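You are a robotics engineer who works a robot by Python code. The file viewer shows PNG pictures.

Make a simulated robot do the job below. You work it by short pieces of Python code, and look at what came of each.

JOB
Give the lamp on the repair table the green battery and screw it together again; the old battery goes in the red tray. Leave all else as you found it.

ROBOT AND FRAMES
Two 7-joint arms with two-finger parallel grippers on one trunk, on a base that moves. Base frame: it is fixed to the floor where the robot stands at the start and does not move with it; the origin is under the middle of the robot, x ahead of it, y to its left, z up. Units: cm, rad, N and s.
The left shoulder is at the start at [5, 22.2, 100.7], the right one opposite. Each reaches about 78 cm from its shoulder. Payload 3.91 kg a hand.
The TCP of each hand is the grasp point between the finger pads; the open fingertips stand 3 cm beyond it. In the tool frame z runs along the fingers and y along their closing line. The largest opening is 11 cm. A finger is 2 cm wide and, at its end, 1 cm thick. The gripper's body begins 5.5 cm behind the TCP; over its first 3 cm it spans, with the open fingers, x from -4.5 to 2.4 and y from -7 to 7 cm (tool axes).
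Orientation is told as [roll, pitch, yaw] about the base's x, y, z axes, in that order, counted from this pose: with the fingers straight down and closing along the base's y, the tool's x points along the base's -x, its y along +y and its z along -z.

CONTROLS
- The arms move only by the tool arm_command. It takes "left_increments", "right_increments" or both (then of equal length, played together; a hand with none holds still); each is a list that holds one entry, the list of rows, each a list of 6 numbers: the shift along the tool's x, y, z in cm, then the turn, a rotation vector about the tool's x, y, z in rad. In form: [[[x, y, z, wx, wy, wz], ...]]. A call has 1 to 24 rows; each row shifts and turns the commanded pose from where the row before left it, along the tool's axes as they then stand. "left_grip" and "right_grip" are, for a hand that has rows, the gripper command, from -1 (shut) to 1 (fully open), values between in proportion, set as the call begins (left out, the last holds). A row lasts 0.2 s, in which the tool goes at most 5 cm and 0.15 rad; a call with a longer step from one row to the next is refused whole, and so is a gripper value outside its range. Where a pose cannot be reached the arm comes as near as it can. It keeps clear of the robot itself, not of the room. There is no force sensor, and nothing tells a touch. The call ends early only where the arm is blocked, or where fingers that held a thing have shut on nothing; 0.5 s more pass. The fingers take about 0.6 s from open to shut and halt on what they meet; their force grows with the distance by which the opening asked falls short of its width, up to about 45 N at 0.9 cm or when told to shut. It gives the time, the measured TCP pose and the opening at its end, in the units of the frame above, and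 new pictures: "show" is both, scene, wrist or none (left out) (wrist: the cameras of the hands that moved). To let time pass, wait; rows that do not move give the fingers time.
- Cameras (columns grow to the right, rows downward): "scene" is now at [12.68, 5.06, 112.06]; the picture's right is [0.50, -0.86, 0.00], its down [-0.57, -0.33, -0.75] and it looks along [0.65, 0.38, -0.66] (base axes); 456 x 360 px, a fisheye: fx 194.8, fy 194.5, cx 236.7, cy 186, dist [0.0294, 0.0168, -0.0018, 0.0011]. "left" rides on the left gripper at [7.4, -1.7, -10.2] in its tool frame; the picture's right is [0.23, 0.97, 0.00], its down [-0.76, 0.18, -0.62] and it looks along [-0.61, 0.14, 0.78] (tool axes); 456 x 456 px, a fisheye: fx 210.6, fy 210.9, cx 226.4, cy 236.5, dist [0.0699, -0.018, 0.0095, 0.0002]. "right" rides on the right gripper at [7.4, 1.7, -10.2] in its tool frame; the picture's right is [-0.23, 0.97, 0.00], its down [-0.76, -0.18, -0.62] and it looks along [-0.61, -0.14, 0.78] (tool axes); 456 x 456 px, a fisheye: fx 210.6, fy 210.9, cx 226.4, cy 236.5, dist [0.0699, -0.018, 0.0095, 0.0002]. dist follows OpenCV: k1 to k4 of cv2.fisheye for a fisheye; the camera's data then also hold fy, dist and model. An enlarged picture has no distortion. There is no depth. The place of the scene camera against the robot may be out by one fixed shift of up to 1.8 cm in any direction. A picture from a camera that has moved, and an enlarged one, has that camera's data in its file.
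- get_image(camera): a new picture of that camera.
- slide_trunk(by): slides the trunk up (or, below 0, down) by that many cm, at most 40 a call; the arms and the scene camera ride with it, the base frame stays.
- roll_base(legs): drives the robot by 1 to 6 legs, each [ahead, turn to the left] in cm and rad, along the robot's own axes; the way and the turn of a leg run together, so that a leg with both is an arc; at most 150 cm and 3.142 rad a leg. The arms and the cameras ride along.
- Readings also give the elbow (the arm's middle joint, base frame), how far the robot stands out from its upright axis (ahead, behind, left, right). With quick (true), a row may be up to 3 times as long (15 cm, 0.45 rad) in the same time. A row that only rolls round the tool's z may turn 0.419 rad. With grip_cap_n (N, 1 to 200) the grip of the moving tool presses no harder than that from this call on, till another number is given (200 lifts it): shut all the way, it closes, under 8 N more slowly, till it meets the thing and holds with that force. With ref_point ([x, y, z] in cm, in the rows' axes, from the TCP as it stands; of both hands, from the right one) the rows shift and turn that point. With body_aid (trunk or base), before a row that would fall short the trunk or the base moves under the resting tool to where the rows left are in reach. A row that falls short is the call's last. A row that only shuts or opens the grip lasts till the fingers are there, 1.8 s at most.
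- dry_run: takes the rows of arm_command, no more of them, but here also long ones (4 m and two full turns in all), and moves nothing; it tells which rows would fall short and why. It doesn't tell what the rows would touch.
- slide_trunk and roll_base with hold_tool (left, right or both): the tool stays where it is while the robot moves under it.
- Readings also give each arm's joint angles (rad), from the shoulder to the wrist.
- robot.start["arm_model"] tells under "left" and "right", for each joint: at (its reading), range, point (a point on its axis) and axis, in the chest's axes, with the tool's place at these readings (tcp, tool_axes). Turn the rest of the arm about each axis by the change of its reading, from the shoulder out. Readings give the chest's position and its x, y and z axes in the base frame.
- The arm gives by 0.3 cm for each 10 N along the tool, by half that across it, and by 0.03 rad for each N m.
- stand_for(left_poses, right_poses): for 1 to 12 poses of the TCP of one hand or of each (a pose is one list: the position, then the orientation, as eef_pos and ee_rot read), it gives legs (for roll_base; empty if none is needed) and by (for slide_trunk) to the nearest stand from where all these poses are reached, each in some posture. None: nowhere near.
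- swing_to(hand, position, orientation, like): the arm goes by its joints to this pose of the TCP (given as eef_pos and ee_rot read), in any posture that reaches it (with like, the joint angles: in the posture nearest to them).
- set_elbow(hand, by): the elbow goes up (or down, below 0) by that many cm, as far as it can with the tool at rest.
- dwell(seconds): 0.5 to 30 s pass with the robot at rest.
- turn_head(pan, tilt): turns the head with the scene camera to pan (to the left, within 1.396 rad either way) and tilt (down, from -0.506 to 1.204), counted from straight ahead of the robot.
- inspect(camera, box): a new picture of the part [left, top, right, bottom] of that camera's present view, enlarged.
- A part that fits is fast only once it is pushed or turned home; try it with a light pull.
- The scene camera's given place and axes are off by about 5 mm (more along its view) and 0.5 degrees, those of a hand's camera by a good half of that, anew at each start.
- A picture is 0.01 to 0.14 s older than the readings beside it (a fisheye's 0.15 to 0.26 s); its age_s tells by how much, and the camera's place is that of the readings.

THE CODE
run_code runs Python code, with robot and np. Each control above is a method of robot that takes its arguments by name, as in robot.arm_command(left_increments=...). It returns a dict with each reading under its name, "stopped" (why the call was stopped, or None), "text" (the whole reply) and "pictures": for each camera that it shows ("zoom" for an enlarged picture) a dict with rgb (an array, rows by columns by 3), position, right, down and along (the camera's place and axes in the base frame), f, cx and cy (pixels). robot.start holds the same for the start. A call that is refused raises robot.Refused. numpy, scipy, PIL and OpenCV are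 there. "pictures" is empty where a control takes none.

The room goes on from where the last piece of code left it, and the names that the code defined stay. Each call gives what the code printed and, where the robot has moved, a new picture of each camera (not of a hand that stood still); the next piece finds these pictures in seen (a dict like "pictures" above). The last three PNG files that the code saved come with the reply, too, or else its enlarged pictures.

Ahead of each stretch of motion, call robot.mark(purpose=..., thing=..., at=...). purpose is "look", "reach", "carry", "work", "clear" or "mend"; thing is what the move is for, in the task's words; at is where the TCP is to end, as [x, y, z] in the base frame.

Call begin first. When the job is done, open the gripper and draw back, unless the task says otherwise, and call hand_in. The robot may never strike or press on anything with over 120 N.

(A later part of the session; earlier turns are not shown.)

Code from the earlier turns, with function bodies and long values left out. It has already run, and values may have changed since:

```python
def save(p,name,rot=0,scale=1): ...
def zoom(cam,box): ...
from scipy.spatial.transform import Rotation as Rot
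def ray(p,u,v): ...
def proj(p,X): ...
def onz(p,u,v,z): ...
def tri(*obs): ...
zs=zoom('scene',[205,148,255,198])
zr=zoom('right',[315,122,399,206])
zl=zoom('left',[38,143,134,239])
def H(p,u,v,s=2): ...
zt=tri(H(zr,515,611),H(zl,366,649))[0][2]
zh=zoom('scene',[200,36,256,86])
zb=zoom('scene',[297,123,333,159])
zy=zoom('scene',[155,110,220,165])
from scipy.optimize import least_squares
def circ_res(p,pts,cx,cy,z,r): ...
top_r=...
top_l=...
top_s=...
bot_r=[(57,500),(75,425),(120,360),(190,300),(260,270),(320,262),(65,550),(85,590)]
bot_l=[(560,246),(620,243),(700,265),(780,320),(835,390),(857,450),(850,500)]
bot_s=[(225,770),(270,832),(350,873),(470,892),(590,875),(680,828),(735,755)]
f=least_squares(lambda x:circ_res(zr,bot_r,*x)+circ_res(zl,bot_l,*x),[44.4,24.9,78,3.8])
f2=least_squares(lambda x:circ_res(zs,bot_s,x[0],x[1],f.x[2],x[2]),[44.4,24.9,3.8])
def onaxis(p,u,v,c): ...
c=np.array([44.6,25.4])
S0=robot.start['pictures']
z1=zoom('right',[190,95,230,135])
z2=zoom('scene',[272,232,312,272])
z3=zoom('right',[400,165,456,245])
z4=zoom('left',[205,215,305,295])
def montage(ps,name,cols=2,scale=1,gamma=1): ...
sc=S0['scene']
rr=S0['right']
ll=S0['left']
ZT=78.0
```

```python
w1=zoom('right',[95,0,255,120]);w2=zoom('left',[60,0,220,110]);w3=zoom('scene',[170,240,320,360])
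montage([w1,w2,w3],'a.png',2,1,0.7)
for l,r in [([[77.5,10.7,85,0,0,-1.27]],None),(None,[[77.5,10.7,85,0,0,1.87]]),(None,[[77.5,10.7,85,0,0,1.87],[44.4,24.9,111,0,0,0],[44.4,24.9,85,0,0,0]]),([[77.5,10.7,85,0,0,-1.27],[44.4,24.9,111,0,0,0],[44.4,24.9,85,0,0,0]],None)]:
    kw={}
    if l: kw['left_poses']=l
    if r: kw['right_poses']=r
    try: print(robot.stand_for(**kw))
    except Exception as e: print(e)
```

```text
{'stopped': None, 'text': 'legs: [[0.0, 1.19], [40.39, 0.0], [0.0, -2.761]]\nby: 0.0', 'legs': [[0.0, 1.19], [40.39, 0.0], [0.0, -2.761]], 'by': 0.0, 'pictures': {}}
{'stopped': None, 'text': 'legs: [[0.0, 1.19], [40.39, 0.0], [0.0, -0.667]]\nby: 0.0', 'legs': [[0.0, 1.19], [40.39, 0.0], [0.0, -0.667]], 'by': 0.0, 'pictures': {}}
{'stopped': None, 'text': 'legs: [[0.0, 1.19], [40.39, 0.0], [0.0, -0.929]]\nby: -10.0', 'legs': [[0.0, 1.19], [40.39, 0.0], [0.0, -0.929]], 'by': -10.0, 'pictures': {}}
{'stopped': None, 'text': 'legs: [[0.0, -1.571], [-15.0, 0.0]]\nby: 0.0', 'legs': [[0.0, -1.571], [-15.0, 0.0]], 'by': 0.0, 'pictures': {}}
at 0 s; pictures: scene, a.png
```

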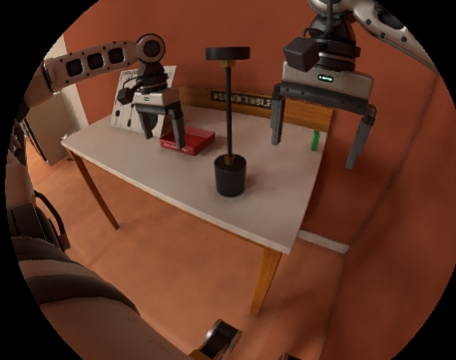

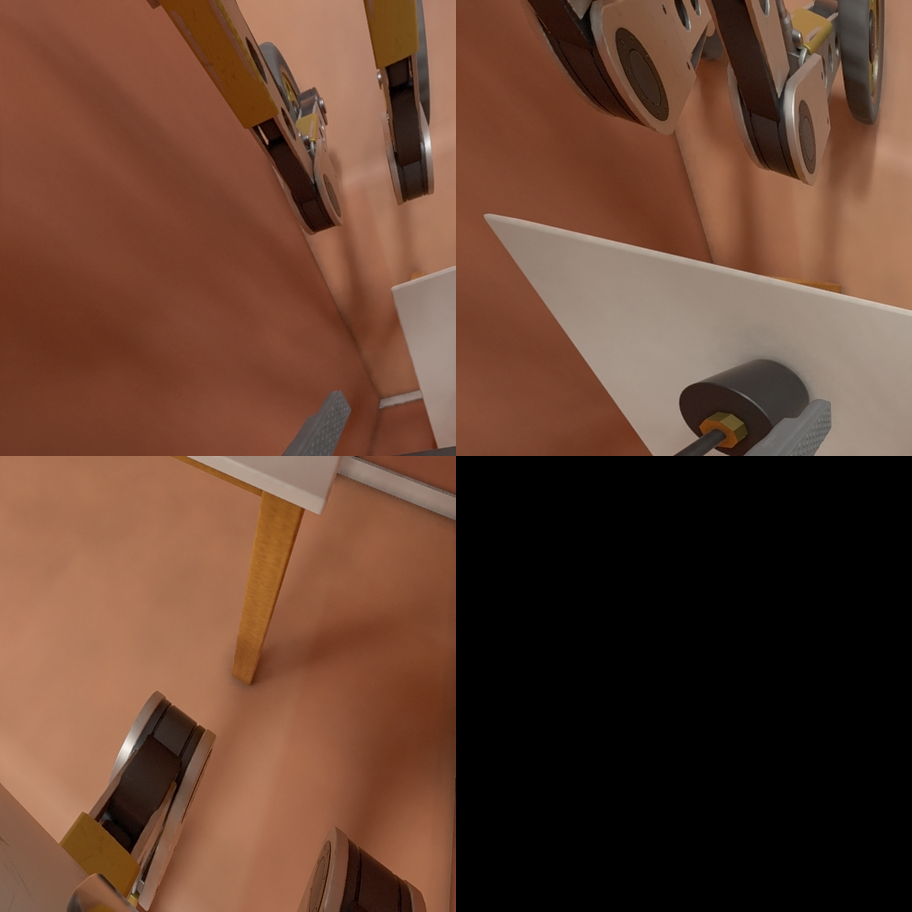

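```python
print('L knee',tri((w1,415,200),(w2,790-456,178),(w3,185,710-456)))
print('R knee',tri((w1,325,230),(w2,645-456,122),(w3,375,855-456)))
print('wheel',onz(w2,870-456,122,10),'leg foot',onz(w3,243,683-456,0))
AM=robot.start['arm_model']
def fk(h,q):
    m=AM[h];R=np.eye(3);t=np.zeros(3);pts=[];axs=[]
    for i in range(7):
        a=np.array(m['axis'][i]);a=a/np.linalg.norm(a);p=np.array(m['point'][i])
        pts.append(R@p+t);axs.append(R@a)
        Ri=Rot.from_rotvec(a*(q[i]-m['at'][i])).as_matrix()
        t=R@(p-Ri@p)+t;R=R@Ri
    return R@np.array(m['tcp'])+t,R@np.array(m['tool_axes']).T,np.array(pts),np.array(axs)
R0=np.diag([-1.,1,-1])
def rpy2R(r): return Rot.from_euler('xyz',r).as_matrix()@R0
def R2rpy(R): return Rot.from_matrix(R@R0.T).as_euler('xyz')
def Rz(a): return Rot.from_euler('z',a).as_matrix()
def ik(h,P,R,stand,q0=None,n=12,seed=0):
    # stand: x,y,heading,chest z
    C=np.array([stand[0],stand[1],stand[3]]);B=Rz(stand[2])
    Pl=B.T@(np.array(P)-C);Rl=B.T@R
    rg=np.array(AM[h]['range']);mid=rg.mean(1);hw=(rg[:,1]-rg[:,0])/2;rng=np.random.default_rng(seed);out=[]
    for k in range(n):
        qs=np.array(q0 if q0 is not None else AM[h]['at']) if k==0 else mid+hw*rng.uniform(-.9,.9,7)
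        qs=np.clip(qs,rg[:,0]+1e-3,rg[:,1]-1e-3)
        def f(q):
            p,Rr,_,_=fk(h,q)
            return np.r_[p-Pl,20*Rot.from_matrix(Rr@Rl.T).as_rotvec(),0.05*((q-mid)/hw)**3]
        s=least_squares(f,qs,bounds=(rg[:,0],rg[:,1]),max_nfev=60)
        e=np.linalg.norm(s.fun[:6])
        out.append((e,s.x,B@fk(h,s.x)[2][3]+C,np.min(hw-np.abs(s.x-mid))))
    return out
for h in ('left','right'):
    p,R,pts,_=fk(h,AM[h]['at']);print(h,np.linalg.norm(pts[3]-pts[1]),np.linalg.norm(pts[5]-pts[3]),np.linalg.norm(p-pts[5]))
    for q4 in (0.035,0.3,0.6,2.5):
        q=list(AM[h]['at']);q[3]=q4;pts=fk(h,q)[2];print(q4,np.linalg.norm(pts[5]-pts[1]))
```

```text
L knee (array([21.262, 12.096, 39.658]), [0.4708870035734581, 0.16066541681989546, 0.3272726238134852])
R knee (array([ 20.861, -12.713,  37.678]), [0.5291046173032186, 0.756045114699089, 0.811290179329411])
wheel [ 3.048 19.965 10.   ] leg foot [36.257  8.047  0.   ]
left 29.82886186229706 28.867218431986135 19.000002631578763
0.035 58.62041694575732
0.3 58.50028753648842
0.6 57.127829860507035
2.5 22.283600254795537
right 29.823598039136726 28.87433981929284 19.000005263157167
0.035 58.62229686149704
0.3 58.502096369125894
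0.6 57.12951136401165
2.5 22.283385569085922
at 0 s; pictures: none, as the robot has not moved
```

```python
def Rdown(yaw): return rpy2R([0,0,yaw])
def Rside(head,tilt):
    z=np.array([np.cos(head)*np.cos(tilt),np.sin(head)*np.cos(tilt),-np.sin(tilt)])
    x=np.array([np.cos(head)*np.sin(tilt),np.sin(head)*np.sin(tilt),np.cos(tilt)])
    return np.stack([x,np.cross(z,x),z],1)
D=np.radians
LC=np.array([44.42,24.88]);ZT=78.5
def best(h,P,R,st,n=8):
    o=[s for s in ik(h,P,R,st,n=n)]
    o.sort(key=lambda s:(s[0]>0.05,-s[3]));s=o[0]
    return 'err %.2f margin %.2f q %s elbow %s'%(s[0],s[3],np.round(s[1],2),np.round(s[2],0))
st=(5,17,D(40),114.6)
for nm,P,yaw in [('head',[*LC,111],0),('head up',[*LC,115],0),('shell',[*LC,86],0),('shell up',[*LC,97],0),('batt',[77.5,10.7,86],D(107)),('batt',[77.5,10.7,86],D(-73)),('tray',[55.5,47,87],0),('park',[58,25,103],0),('park2',[45,12,85],0)]:
    print(nm,best('right',P,Rdown(yaw),st,5))
for hd in (-10,-30,-50,-70):
    R=Rside(D(hd),D(27));P=np.r_[LC-1.7*np.array([np.cos(D(hd)),np.sin(D(hd))]),ZT+2.45]
    print(hd,R2rpy(R),best('left',P,R,st))
```

```text
head err 0.00 margin 0.33 q [ 2.2   0.9  -1.75  2.04 -1.09  1.68 -1.32] elbow [ 50.  -3. 126.]
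head up err 0.00 margin 0.28 q [ 2.31  0.86 -1.78  1.95  2.15 -1.73  1.78] elbow [ 49.  -3. 128.]
shell err 0.00 margin 0.38 q [ 1.38  0.94 -1.7   2.13 -1.82  1.39 -1.23] elbow [ 52.  -2. 111.]
shell up err 0.00 margin 0.33 q [ 1.77  0.96 -1.75  2.19 -1.48  1.5  -1.23] elbow [ 52.  -3. 118.]
batt err 0.00 margin 0.69 q [ 1.5   0.92 -1.87  0.77 -1.34  1.29  1.8 ] elbow [ 52.  -2. 113.]
batt err 0.00 margin 0.65 q [ 1.39  0.93 -1.63  0.77 -1.5   1.35 -1.33] elbow [ 52.  -2. 111.]
tray err 0.00 margin 0.58 q [ 1.46  0.17 -1.68  0.83 -1.57  1.4  -1.78] elbow [ 48.  20. 111.]
park err 0.00 margin 0.40 q [ 1.91  0.96 -1.79  1.69 -1.37  1.61 -1.72] elbow [ 52.  -3. 120.]
park2 err 0.00 margin 0.15 q [ 0.85  1.43 -1.27  2.37 -1.94  1.35 -1.48] elbow [ 46. -16. 111.]
-10 [0.    1.1   2.967] err 0.00 margin 0.52 q [ 0.71  0.12 -1.65  1.72 -0.26 -0.87 -1.97] elbow [ 8. 51. 92.]
-30 [0.    1.1   2.618] err 0.00 margin 0.59 q [ 1.    0.18 -1.83  1.68 -0.07 -0.46 -1.97] elbow [11. 56. 98.]
-50 [-0.     1.1    2.269] err 0.00 margin 0.61 q [ 0.78  0.2  -1.44  1.51 -1.75  0.46 -0.67] elbow [ 8. 54. 94.]
-70 [-0.    1.1   1.92] err 0.00 margin 0.49 q [ 0.88  0.09 -1.42  1.21 -1.17  0.81 -1.35] elbow [12. 53. 96.]
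at 0 s; pictures: none, as the robot has not moved
```

```python
robot.mark(purpose='reach',thing='lamp',at=[39.7,7.1,113.5])
r=robot.slide_trunk(by=14)
print(r['text'])
L1=robot.get_image(camera='left')['pictures']['left']
cp=proj(L1,np.array([[55,63,78.5],[54,103,78.5],[60,63,107],[59,103,107]]));print(cp)
```

```text
clock: 2.2
left_eef_pos: [38.84, 40.7, 107.05]
left_ee_rot: [0.001, 0.0, 0.001]
left_opening: 10.97
left_joint angles: [-0.401, 1.963, 0.508, 1.766, 1.937, -1.573, 0.372]
left_elbow: [11.46, 49.33, 125.34]
right_eef_pos: [39.67, 7.15, 113.44]
right_ee_rot: [0.001, 0.001, 0.001]
right_opening: 10.99
right_joint angles: [1.913, -0.01, -1.395, 1.318, -1.274, 1.813, -1.747]
right_elbow: [32.81, -20.01, 125.1]
trunk travel left (down, up): [-38.9, 9.4]
robot x, y, heading: [0.01, 0.14, -0.003]
stands out: [44.2, 29.3, 56.2, 29.3]
chest position: [-0.03, 0.01, 114.64]
chest axes: [[1.0, 0.0, -0.0001], [0.0, 1.0, -0.0001], [0.0001, 0.0001, 1.0]]
head pan, tilt: [0.529, 0.719]
[[302.542 227.849]
 [406.635 250.233]
 [330.559 356.989]
 [445.413 337.777]]
at 2 s; pictures: scene, right, left
```

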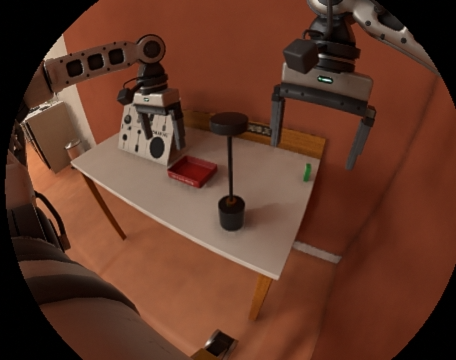

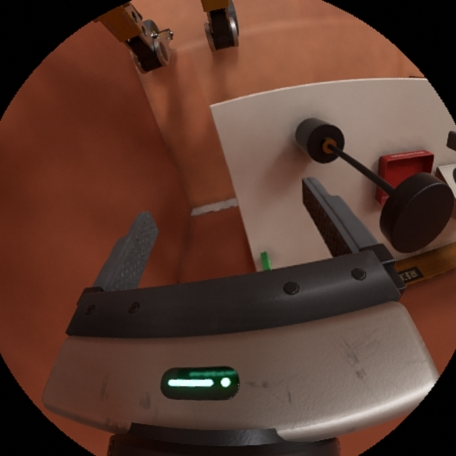

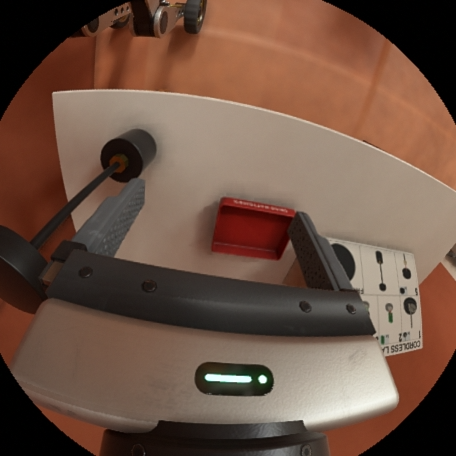

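```python
a1=zoom('scene',[205,105,255,145]);a2=zoom('right',[370,165,456,260]);a3=zoom('right',[245,240,285,280]);a4=zoom('scene',[290,155,326,191])
montage([a1,a2,a3,a4],'a.png',2,1,0.7)
a5=zoom('scene',[210,190,254,234]);a6=zoom('right',[288,110,352,174]);a7=zoom('left',[94,120,164,190]);a8=zoom('left',[200,180,305,280])
montage([a5,a6,a7,a8],'b.png',2,1,0.7)
a9=zoom('scene',[115,100,185,170]);save(a9,'c.png',0,2)
```

```text
at 2 s; pictures: a.png, b.png, c.png
```

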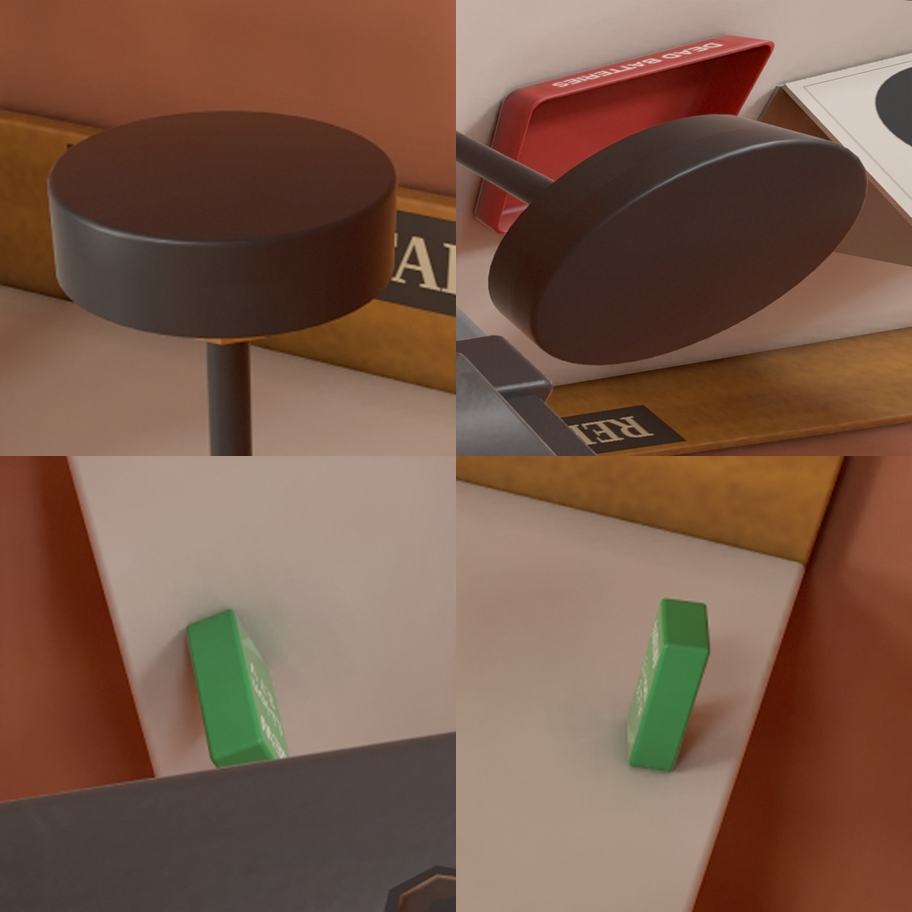

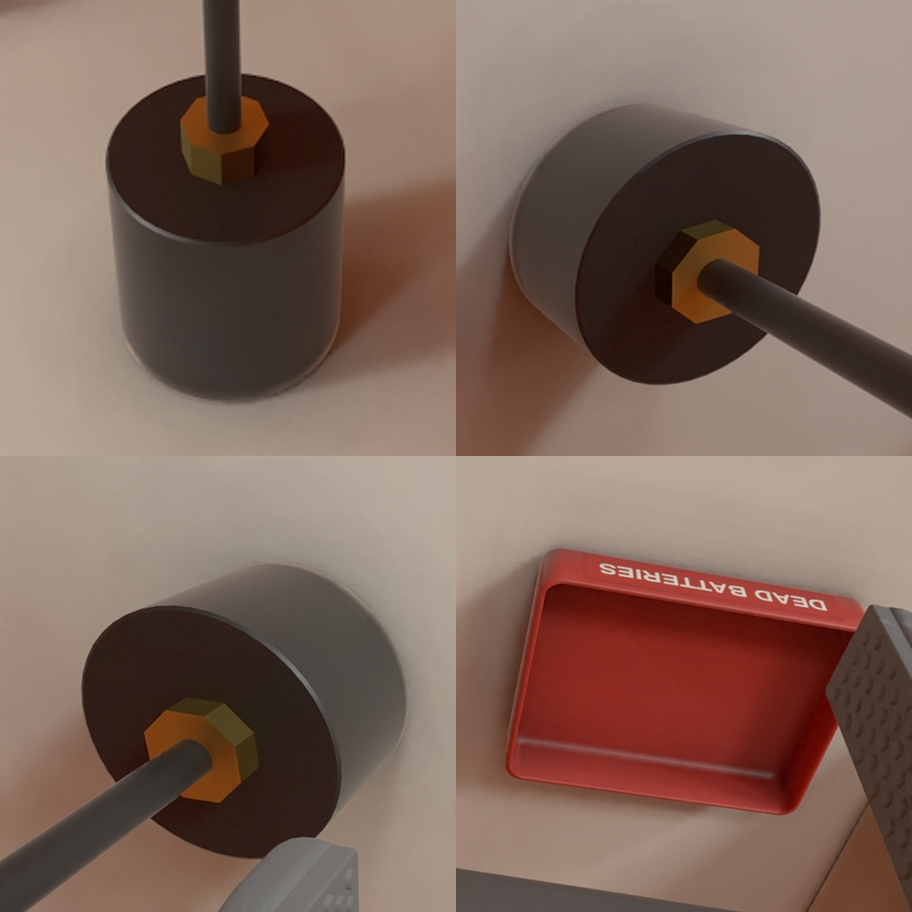

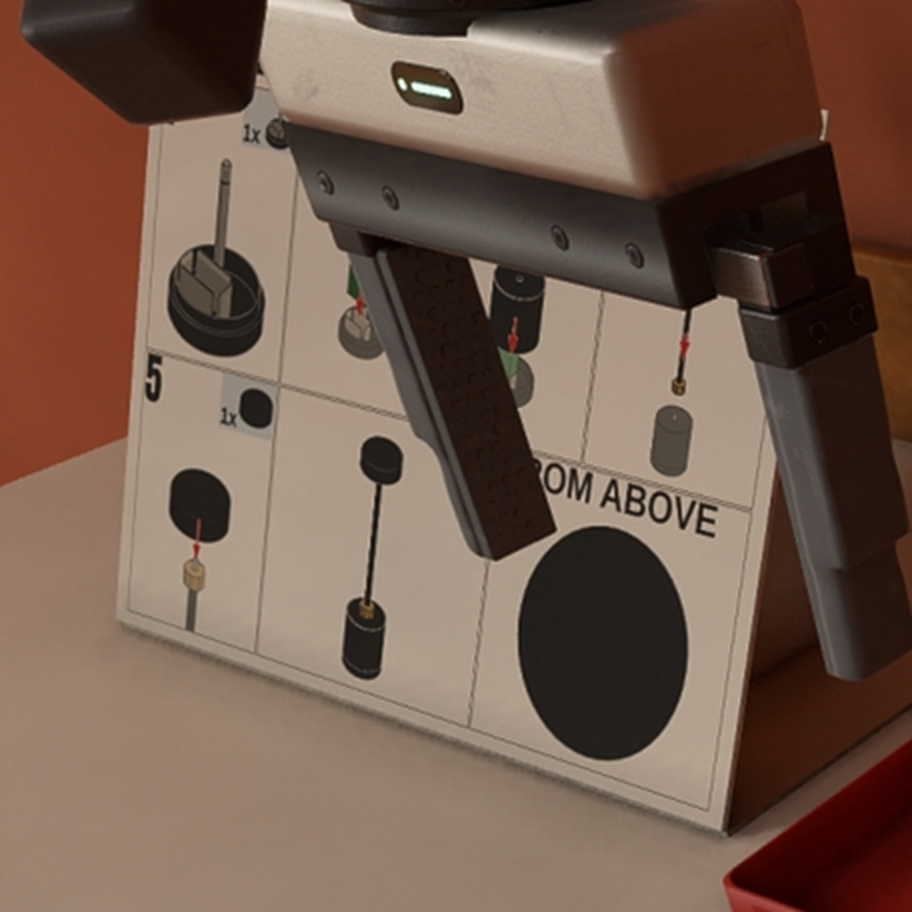

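```python
SC=robot.get_image(camera='scene')['pictures']['scene']
def zoomat(cam,X,half,p=None):
    p=p or robot.get_image(camera=cam)['pictures'][cam]
    u,v=proj(p,X)[0];h,w=p['rgb'].shape[:2]
    return zoom(cam,[max(0,u-half),max(0,v-half),min(w,u+half),min(h,v+half)])
zz=[]
for q in [(215,260),(195,570),(678,390),(515,320)]:
    o,d=ray(*H(a9,*q));zz.append(zoomat('scene',o+90*d,9,SC))
montage(zz,'a.png',2,1,0.8)
hp_s=[(49,195),(75,143),(130,119),(220,110),(320,122),(380,153),(396,185),(360,220),(280,241),(200,245),(110,235),(65,216)]
hp_r=[(535-456,330),(560-456,255),(630-456,195),(720-456,153),(800-456,140),(855-456,157),(866-456,195),(830-456,255),(750-456,318),(670-456,352),(590-456,364),(550-456,355)]
def cres(p,pts,cx,cy,z,r): return [np.hypot(*(onz(p,*q,z)[:2]-[cx,cy]))-r for q in pts]
f=least_squares(lambda x:cres(a1,hp_s,*x)+cres(a2,hp_r,*x),[44.4,24.9,111,3.8]);print('head',f.x,np.std(f.fun))
print('nut',tri((a6,716-456,275),(a7,193,757-456),H(zr,515,611),H(zl,366,649)),tri((a6,716-456,275),(a7,193,757-456)))
print('batt',tri((a3,187,627-456),(a4,672-456,771-456),H(zb,446,674)),tri((a3,233,608-456),(a4,629-456,766-456),H(zb,345,665)))
```

```text
head [ 44.368  25.146 111.378   3.991] 0.19168726891310037
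nut (array([44.425, 24.895, 87.858]), [0.028828166692913278, 0.12054512048897595, 0.07989907074620353, 0.05781520729603443]) (array([44.433, 24.872, 87.996]), [0.03769884335143693, 0.03769884335142505])
batt (array([75.735,  9.293, 78.693]), [0.24394930692666683, 0.1458523288621717, 0.14297411680004926]) (array([75.266, 11.025, 78.601]), [0.25004899015283993, 0.1442134457518081, 0.1647396442463898])
at 2 s; pictures: a.png
```

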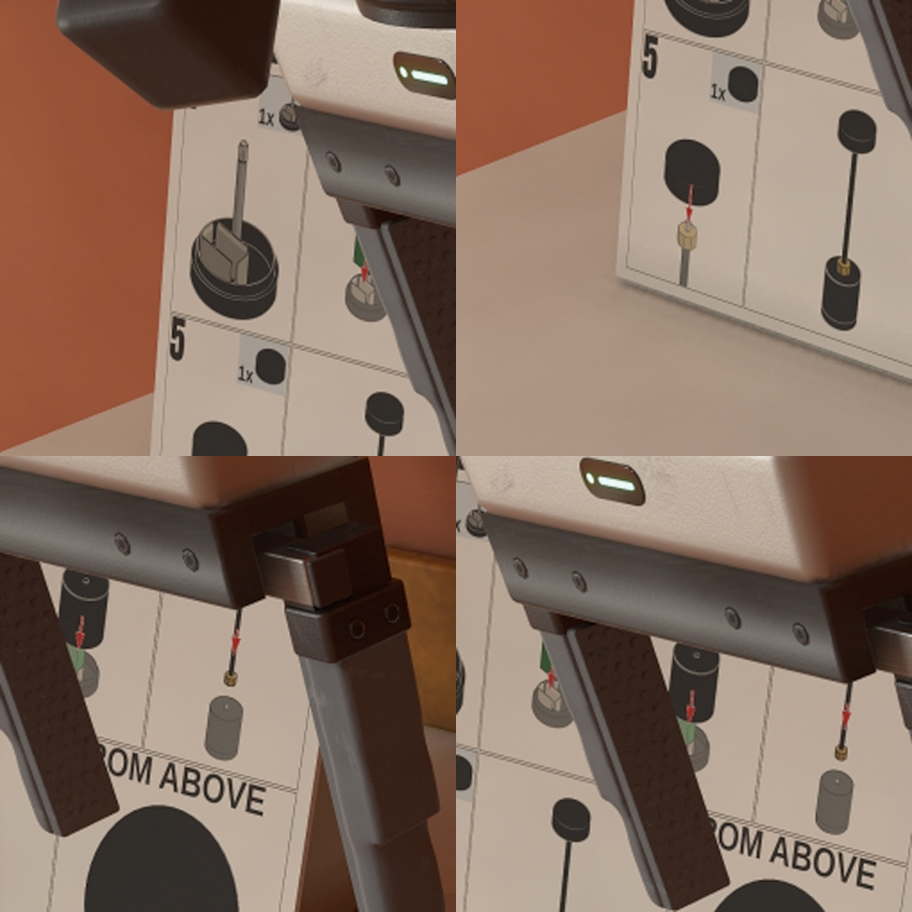

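```python
robot.mark(purpose='reach',thing='lamp',at=[30.8,47.9,113.4])
r=robot.roll_base(legs=[[0,1.42],[11,0],[7,-0.72]])
print(r['text'])
```

```text
clock: 8.9
left_eef_pos: [8.39, 73.24, 107.09]
left_ee_rot: [0.0, -0.001, 0.705]
left_opening: 10.97
left_joint angles: [-0.401, 1.963, 0.506, 1.765, 1.939, -1.573, 0.37]
left_elbow: [-18.02, 62.04, 125.16]
right_eef_pos: [30.65, 48.09, 113.52]
right_ee_rot: [-0.001, 0.001, 0.704]
right_opening: 10.99
right_joint angles: [1.913, -0.01, -1.395, 1.314, -1.274, 1.815, -1.749]
right_elbow: [42.99, 23.24, 124.98]
trunk travel left (down, up): [-38.9, 9.4]
robot x, y, heading: [5.05, 16.8, 0.705]
stands out: [44.2, 29.3, 56.2, 29.3]
chest position: [5.0, 17.06, 114.62]
chest axes: [[0.7627, 0.6468, 0.0003], [-0.6468, 0.7627, -0.0002], [-0.0003, 0.0, 1.0]]
head pan, tilt: [0.529, 0.719]
at 9 s; pictures: scene, right, left
```

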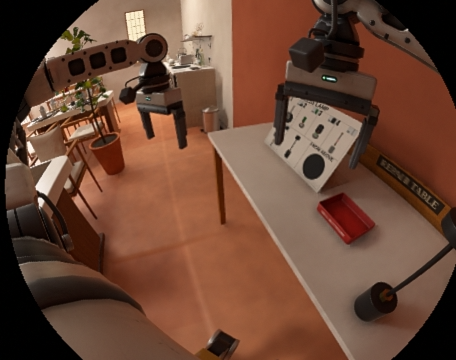

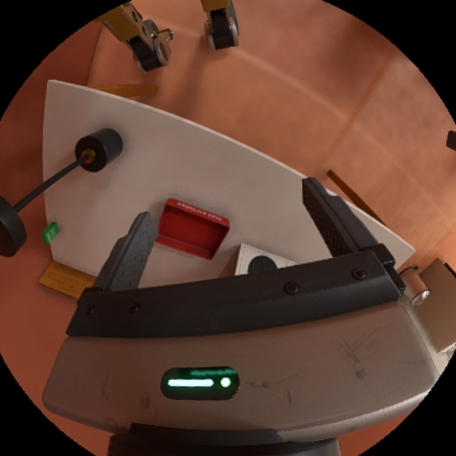

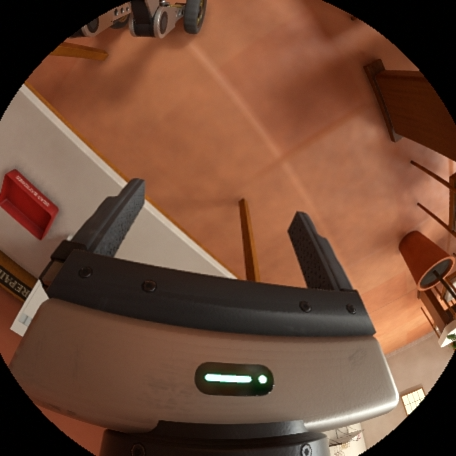

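```python
c1=zoom('scene',[275,95,365,185]);save(c1,'c.png',0,2)
robot.mark(purpose='look',thing='lamp',at=[30.65,48.09,113.5])
r=robot.turn_head(pan=-0.5,tilt=0.8)
SC=r['pictures']['scene'];print({a:b for a,b in SC.items() if a!='rgb'})
b1=zoomat('scene',[*LC,84],24);b2=zoomat('right',[*LC,84],32);b3=zoomat('scene',[77,10.7,82],18);b4=zoomat('right',[77,10.7,82],20)
montage([b1,b2,b3,b4],'a.png',2,1,0.7)
```

```text
{'position': array([ 17.46,  21.55, 125.26]), 'right': array([ 0.204, -0.979,  0.   ]), 'down': array([-0.702, -0.146, -0.698]), 'along': array([ 0.683,  0.142, -0.717]), 'f': 194.8, 'cx': 236.7, 'cy': 186.0, 'fy': 194.5, 'dist': array([ 0.029,  0.017, -0.002,  0.001]), 'model': 'fisheye', 'age_s': 0.231}
at 11 s; pictures: scene, c.png, a.png
```

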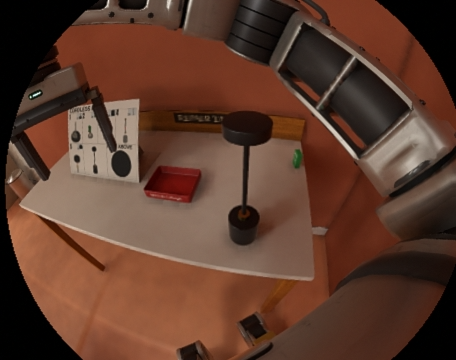

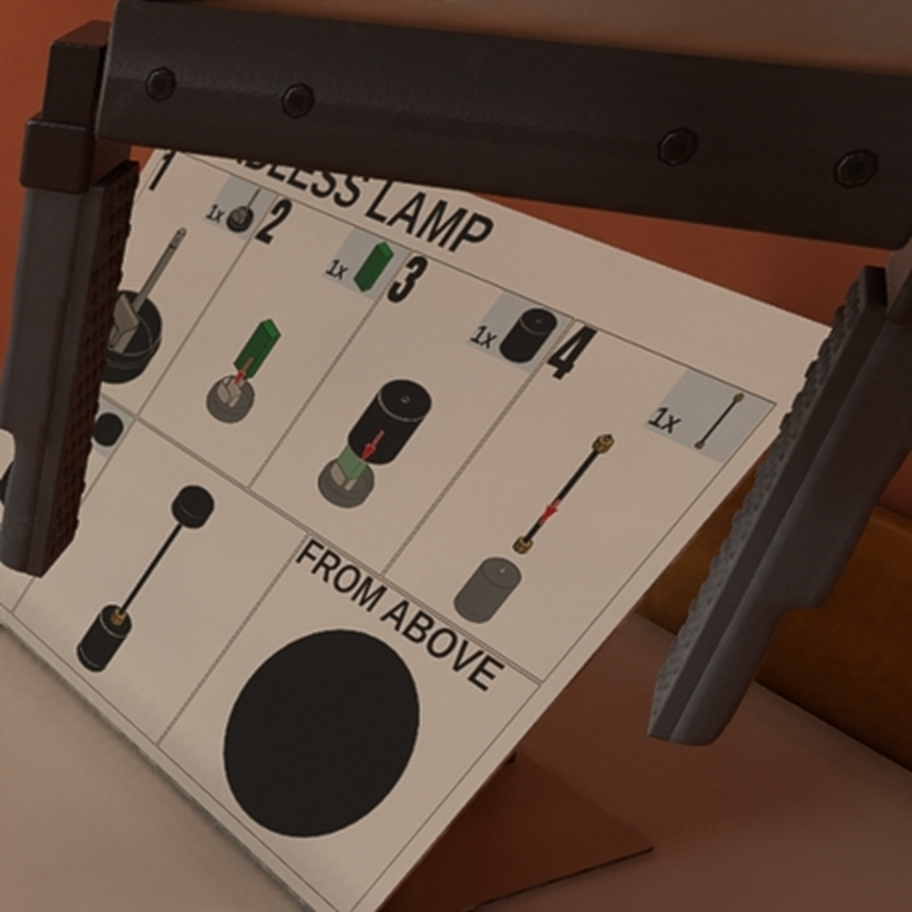

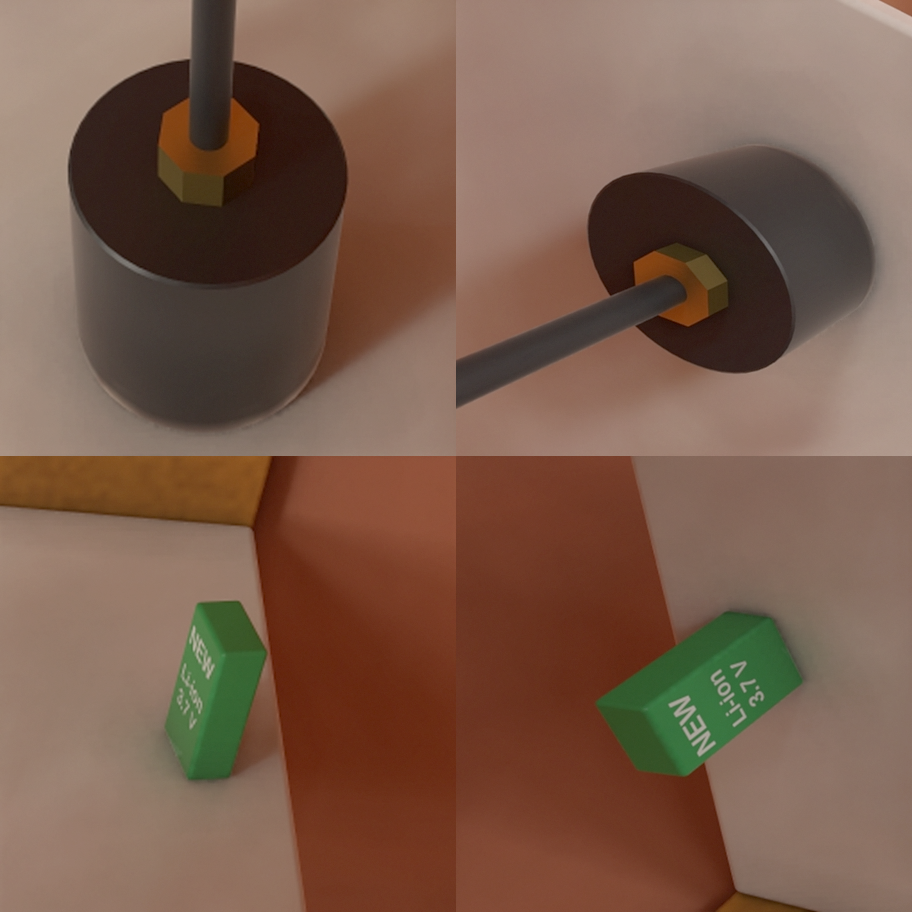

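```python
print('nut',tri((b1,209,134),(b2,671-456,289)),onz(b2,671-456,289,87.86),onz(b1,209,134,87.86),tri((b2,671-456,289),(a6,716-456,275),H(zr,515,611)))
print('batt near-left bottom',tri((b4,772-456,615-456),(a3,233,608-456)),'near-right bottom',tri((b4,728-456,610-456),(a3,187,627-456)))
print('batt near-left top',tri((b4,643-456,707-456),(a3,260,742-456)),'near-right top',tri((b4,596-456,703-456),(a3,212,758-456)))
LAST=r
def pose(h,r=None):
    r=r or LAST
    return np.array(r[h+'_eef_pos'],float),rpy2R(r[h+'_ee_rot'])
CMD={h:pose(h) for h in ('left','right')}
def rows_from(start,poses):
    P,R=start;rows=[]
    for P2,R2 in poses:
        rows.append([float(x) for x in np.r_[R.T@(P2-P),Rot.from_matrix(R.T@R2).as_rotvec()]]);P,R=P2,R2
    return rows
def ease(n,ramp=2):
    w=np.array([min(1,(i+1)/(ramp+1),(n-i)/(ramp+1)) for i in range(n)]);return np.cumsum(w)/w.sum()
def curve(pts,m=400):
    pts=np.array(pts,float)
    if len(pts)==2: return pts[0]+np.linspace(0,1,m)[:,None]*(pts[1]-pts[0])
    from scipy.interpolate import BSpline
    k=2;n=len(pts);t=np.r_[[0]*k,np.linspace(0,1,n-k+1),[1]*k]
    return BSpline(t,pts,k)(np.linspace(0,1,m))
def path(start,pts,R1=None,roll=None,n=None,v=4.0,w=0.14,span=(0,1),ramp=2):
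    P0,Ra=start;C=curve([P0]+[np.array(p,float) for p in pts]);s=np.r_[0,np.cumsum(np.linalg.norm(np.diff(C,axis=0),axis=1))];L=s[-1]
    rv=np.array([0,0,roll]) if roll is not None else (Rot.from_matrix(Ra.T@R1).as_rotvec() if R1 is not None else np.zeros(3))
    def gen(n):
        e=ease(n,ramp);g=np.clip((e-span[0])/(span[1]-span[0]),0,1);return e,g
    if n is None:
        n=1
        while True:
            e,g=gen(n)
            if np.diff(np.r_[0,e]).max()*L<=v and np.diff(np.r_[0,g]).max()*np.linalg.norm(rv)<=w: break
            n+=1
    e,g=gen(n)
    return [(np.array([np.interp(a*L,s,C[:,j]) for j in range(3)]) if L>1e-9 else P0.copy(),Ra@Rot.from_rotvec(rv*b).as_matrix()) for a,b in zip(e,g)]
def report(r):
    for h in ('left','right'):
        P,R=pose(h,r)
        print(h,'pos',P,'rot',np.array(r[h+'_ee_rot']),'open',r[h+'_opening'],'dP',P-CMD[h][0],'dR',Rot.from_matrix(R@CMD[h][1].T).as_rotvec(),'\n   q',np.array(r[h+'_joint angles']),'elbow',r[h+'_elbow'])
    print('stopped',r['stopped'],'clock',r['clock'],'chest',r['chest position'])
def go(left=None,right=None,dry=False,quiet=False,**kw):
    global LAST
    tr={h:list(p) for h,p in (('left',left),('right',right)) if p is not None}
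    n=max(len(p) for p in tr.values())
    for h in tr: tr[h]+= [tr[h][-1]]*(n-len(tr[h]))
    rows={h:rows_from(CMD[h],tr[h]) for h in tr}
    if dry:
        r=robot.dry_run(**{h+'_increments':[rows[h][:24]] for h in tr});print(n,'rows:',r['text']);return r
    for i in range(0,n,24):
        r=robot.arm_command(**{h+'_increments':[rows[h][i:i+24]] for h in tr},**kw)
        for h in tr: CMD[h]=tr[h][min(n,i+24)-1]
        LAST=r
        if r['stopped']: print(r['text']);break
    if not quiet: report(r)
    return r
HD=D(-50);TL=D(27);RL=Rside(HD,TL);uL=np.array([np.cos(HD),np.sin(HD),0])
PL=np.r_[LC,ZT+2.55]-1.7*uL
PLpre=PL-7*uL+[0,0,3]
lp=path(CMD['left'],[PLpre-14*uL+[0,0,7],PLpre],RL,v=4.6)
rp=path(CMD['right'],[[33,44,118],[*LC,117]],roll=4.75,n=len(lp))
go(lp,rp,dry=True)
```

```text
nut (array([44.361, 25.354, 88.184]), [0.002987569998206743, 0.002987569998204385]) [44.543 25.178 87.86 ] [44.6   25.387 87.86 ] (array([44.553, 25.063, 87.62 ]), [0.11108345523053878, 0.04016852348464356, 0.0790029067513309])
batt near-left bottom (array([75.694, 10.811, 78.272]), [0.02161505660463693, 0.021615056604626873]) near-right bottom (array([76.351,  9.072, 78.181]), [0.0147616383937488, 0.014761638393758806])
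batt near-left top (array([75.746, 10.732, 84.75 ]), [0.027720300250500648, 0.027720300250502417]) near-right top (array([76.323,  9.097, 84.689]), [0.03558109355164462, 0.03558109355165361])
16 rows: left hand would fall short: row 11, 12, 13, 14, 15, 16 (row 11: joint 1, 2, 5 at its end (1 is at the shoulder); short by 1.9 cm and 0.07 rad; another posture of the arm reaches the last pose; with body_aid the robot looks for a place from which the rows are in reach)
at 11 s; pictures: scene
```

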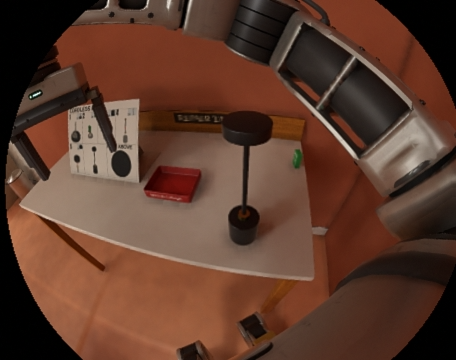

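```python
LC=np.array([44.5,25.1]);ZT=78.4
def chest(r=None):
    r=r or LAST
    return np.array(r['chest position']),np.array(r['chest axes']).T
def fkw(h,q,r=None):
    C,B=chest(r);p,R,pts,ax=fk(h,q);return C+B@p,B@R,C+pts@B.T
st=(5.0,17.06,0.7035,114.62)
PL=np.r_[LC,ZT+2.6]-1.7*uL
PLs=PL-13*uL+[0,0,7]
for P in (PLs,PL):
    print(P)
    for s in sorted(ik('left',P,RL,st,n=16),key=lambda s:-s[3]):
        if s[0]<0.05: print(np.round(s[1],2),np.round(s[2]),round(s[3],2))
```

```text
[35.051 36.361 88.   ]
[ 1.32  0.63 -1.91  1.92 -1.    0.19 -1.02] [  3.  65. 108.] 0.59
[ 1.25  0.64 -1.83  1.92  1.98 -0.24  2.24] [  2.  65. 106.] 0.59
[ 0.81  0.64 -1.3   1.92 -1.57  0.59 -0.72] [-2. 62. 98.] 0.59
[ 0.76  0.63 -1.24  1.92 -1.6   0.64 -0.72] [-2. 61. 97.] 0.59
[ 0.71  0.61 -1.17  1.92 -1.63  0.69 -0.72] [-3. 60. 96.] 0.59
[ 0.47  0.49 -0.88  1.92 -1.76  0.93 -0.76] [-3. 56. 91.] 0.59
[ 0.32  0.34 -0.67  1.92 -1.87  1.13 -0.82] [-3. 51. 88.] 0.59
[43.407 26.402 81.   ]
[ 0.78  0.2  -1.44  1.5  -1.73  0.47 -0.69] [ 8. 54. 94.] 0.6
[ 0.78  0.2  -1.44  1.5  -1.73  0.47 -0.69] [ 8. 54. 94.] 0.6
[ 0.66  0.17 -1.28  1.5  -1.82  0.59 -0.74] [ 6. 52. 91.] 0.57
[ 1.11  0.17 -1.87  1.5   1.81 -0.13  2.41] [ 12.  57. 101.] 0.57
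[ 1.12  0.17 -1.88  1.5  -1.3   0.12 -0.75] [ 13.  57. 101.] 0.57
at 11 s; pictures: none, as the robot has not moved
```

```python
q0=np.array(LAST['left_joint angles'])
for q1 in ([0.76,0.63,-1.24,1.92,-1.6,0.64,-0.72],[0.76,0.63,-1.24,1.92,1.54,-0.64,2.42]):
    print(q1)
    for t in np.linspace(0,1,11):
        p,R,pts=fkw('left',q0+t*(np.array(q1)-q0));print(np.round(p),np.round(R[:,2],2),'wrist',np.round(pts[5]),'elbow',np.round(pts[3]))
# alternative cartesian ways
for span in [(0,1),(0,0.6),(0.4,1)]:
    lp=path(CMD['left'],[PLs],RL,v=4.6,span=span)
    go(lp,None,dry=True)
```

```text
[0.76, 0.63, -1.24, 1.92, -1.6, 0.64, -0.72]
[  8.  73. 107.] [-0. -0. -1.] wrist [  8.  73. 126.] elbow [-18.  62. 125.]
[  6.  81. 104.] [ 0.09  0.29 -0.95] wrist [  5.  75. 122.] elbow [-21.  62. 122.]
[  6.  86. 102.] [ 0.18  0.53 -0.83] wrist [  2.  76. 117.] elbow [-23.  61. 118.]
[  7.  89. 100.] [ 0.29  0.69 -0.66] wrist [  2.  76. 112.] elbow [-23.  61. 114.]
[11. 89. 98.] [ 0.47  0.75 -0.47] wrist [  3.  75. 107.] elbow [-23.  61. 110.]
[18. 85. 97.] [ 0.69  0.67 -0.29] wrist [  5.  73. 103.] elbow [-21.  61. 106.]
[25. 78. 97.] [ 0.88  0.45 -0.15] wrist [  9.  69. 100.] elbow [-19.  61. 103.]
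[32. 68. 96.] [ 0.99  0.11 -0.06] wrist [13. 65. 97.] elbow [-15.  61. 100.]
[36. 56. 95.] [ 0.96 -0.27 -0.08] wrist [17. 61. 96.] elbow [-11.  61.  98.]
[36. 45. 92.] [ 0.79 -0.57 -0.22] wrist [21. 55. 96.] elbow [-7. 61. 97.]
[35. 37. 88.] [ 0.57 -0.68 -0.46] wrist [24. 49. 96.] elbow [-2. 61. 97.]
[0.76, 0.63, -1.24, 1.92, 1.54, -0.64, 2.42]
[  8.  73. 107.] [-0. -0. -1.] wrist [  8.  73. 126.] elbow [-18.  62. 125.]
[  7.  74. 103.] [ 0.1  -0.04 -0.99] wrist [  5.  75. 122.] elbow [-21.  62. 122.]
[ 6. 74. 99.] [ 0.2  -0.09 -0.98] wrist [  2.  76. 117.] elbow [-23.  61. 118.]
[ 7. 73. 94.] [ 0.31 -0.14 -0.94] wrist [  2.  76. 112.] elbow [-23.  61. 114.]
[10. 71. 90.] [ 0.4  -0.2  -0.89] wrist [  3.  75. 107.] elbow [-23.  61. 110.]
[14. 68. 87.] [ 0.49 -0.26 -0.83] wrist [  5.  73. 103.] elbow [-21.  61. 106.]
[19. 63. 85.] [ 0.55 -0.34 -0.76] wrist [  9.  69. 100.] elbow [-19.  61. 103.]
[24. 58. 84.] [ 0.6  -0.42 -0.68] wrist [13. 65. 97.] elbow [-15.  61. 100.]
[29. 51. 85.] [ 0.62 -0.51 -0.6 ] wrist [17. 61. 96.] elbow [-11.  61.  98.]
[33. 44. 86.] [ 0.61 -0.59 -0.52] wrist [21. 55. 96.] elbow [-7. 61. 97.]
[35. 37. 88.] [ 0.57 -0.68 -0.46] wrist [24. 49. 96.] elbow [-2. 61. 97.]
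16 rows: left hand would fall short: row 12, 13, 14, 15, 16 (row 12: joint 1, 5 at its end (1 is at the shoulder); short by 2.4 cm and 0.087 rad; another posture of the arm reaches the last pose; with body_aid the robot looks for a place from which the rows are in reach)
24 rows: left hand would fall short: row 14, 15, 16, 17, 18, 19, 20, 21, 22, 23 (row 14: joint 1, 5 at its end (1 is at the shoulder); short by 1.0 cm and 0.07 rad; another posture of the arm reaches the last pose; with body_aid the robot looks for a place from which the rows are in reach)
24 rows: left hand would fall short: row 19, 20, 21, 22, 23, 24 (row 19: joint 1, 2 at its end (1 is at the shoulder); short by 1.5 cm and 0.087 rad; another posture of the arm reaches the last pose; with body_aid the robot looks for a place from which the rows are in reach)
at 11 s; pictures: scene
```

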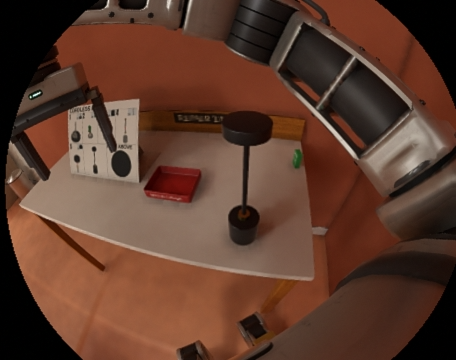

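```python
robot.mark(purpose='reach',thing='lamp base',at=[float(x) for x in PL])
r=robot.swing_to(hand='left',position=[float(x) for x in PLs],orientation=[float(x) for x in R2rpy(RL)],like=[0.76,0.63,-1.24,1.92,1.54,-0.64,2.42])
LAST=r;CMD['left']=(PLs.copy(),RL.copy());report(r)
d1=zoomat('left',[*LC,83],60);d2=zoomat('scene',PLs-4*RL[:,2],55)
montage([d1,d2],'a.png',2,1.2,0.6)
```

```text
left pos [35.12 36.32 88.1 ] rot [0.005 1.097 2.274] open 10.97 dP [ 0.069 -0.041  0.1  ] dR [0.    0.003 0.001] 
   q [ 0.735  0.621 -1.208  1.925  1.524 -0.663  2.426] elbow [-2.49, 60.54, 96.48]
right pos [ 30.69  48.09 113.49] rot [-0.001  0.001  0.704] open 10.99 dP [-0.01  0.    0.  ] dR [0. 0. 0.] 
   q [ 1.915 -0.01  -1.395  1.314 -1.272  1.813 -1.749] elbow [42.99, 23.24, 124.98]
stopped None clock 14.1 chest [5.03, 17.07, 114.6]
at 14 s; pictures: scene, left, a.png
```

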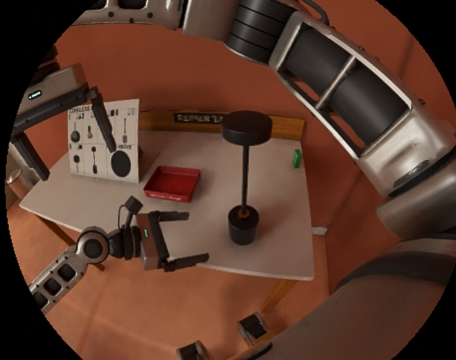

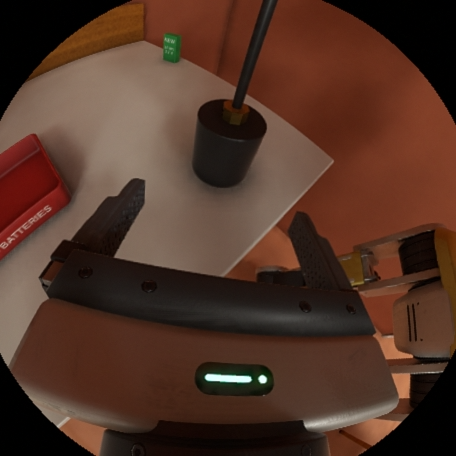

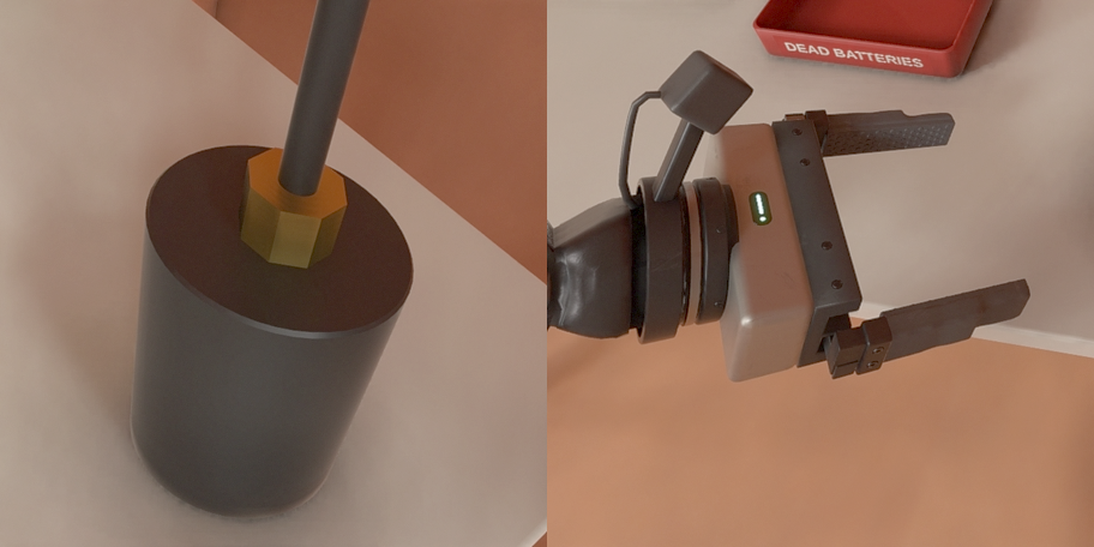

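```python
montage([d1],'a.png',1,2,0.5)
d3=zoomat('left',[77.5,10.5,81.5],22);montage([d3],'b.png',1,2,0.7)
```

```text
at 14 s; pictures: a.png, b.png
```

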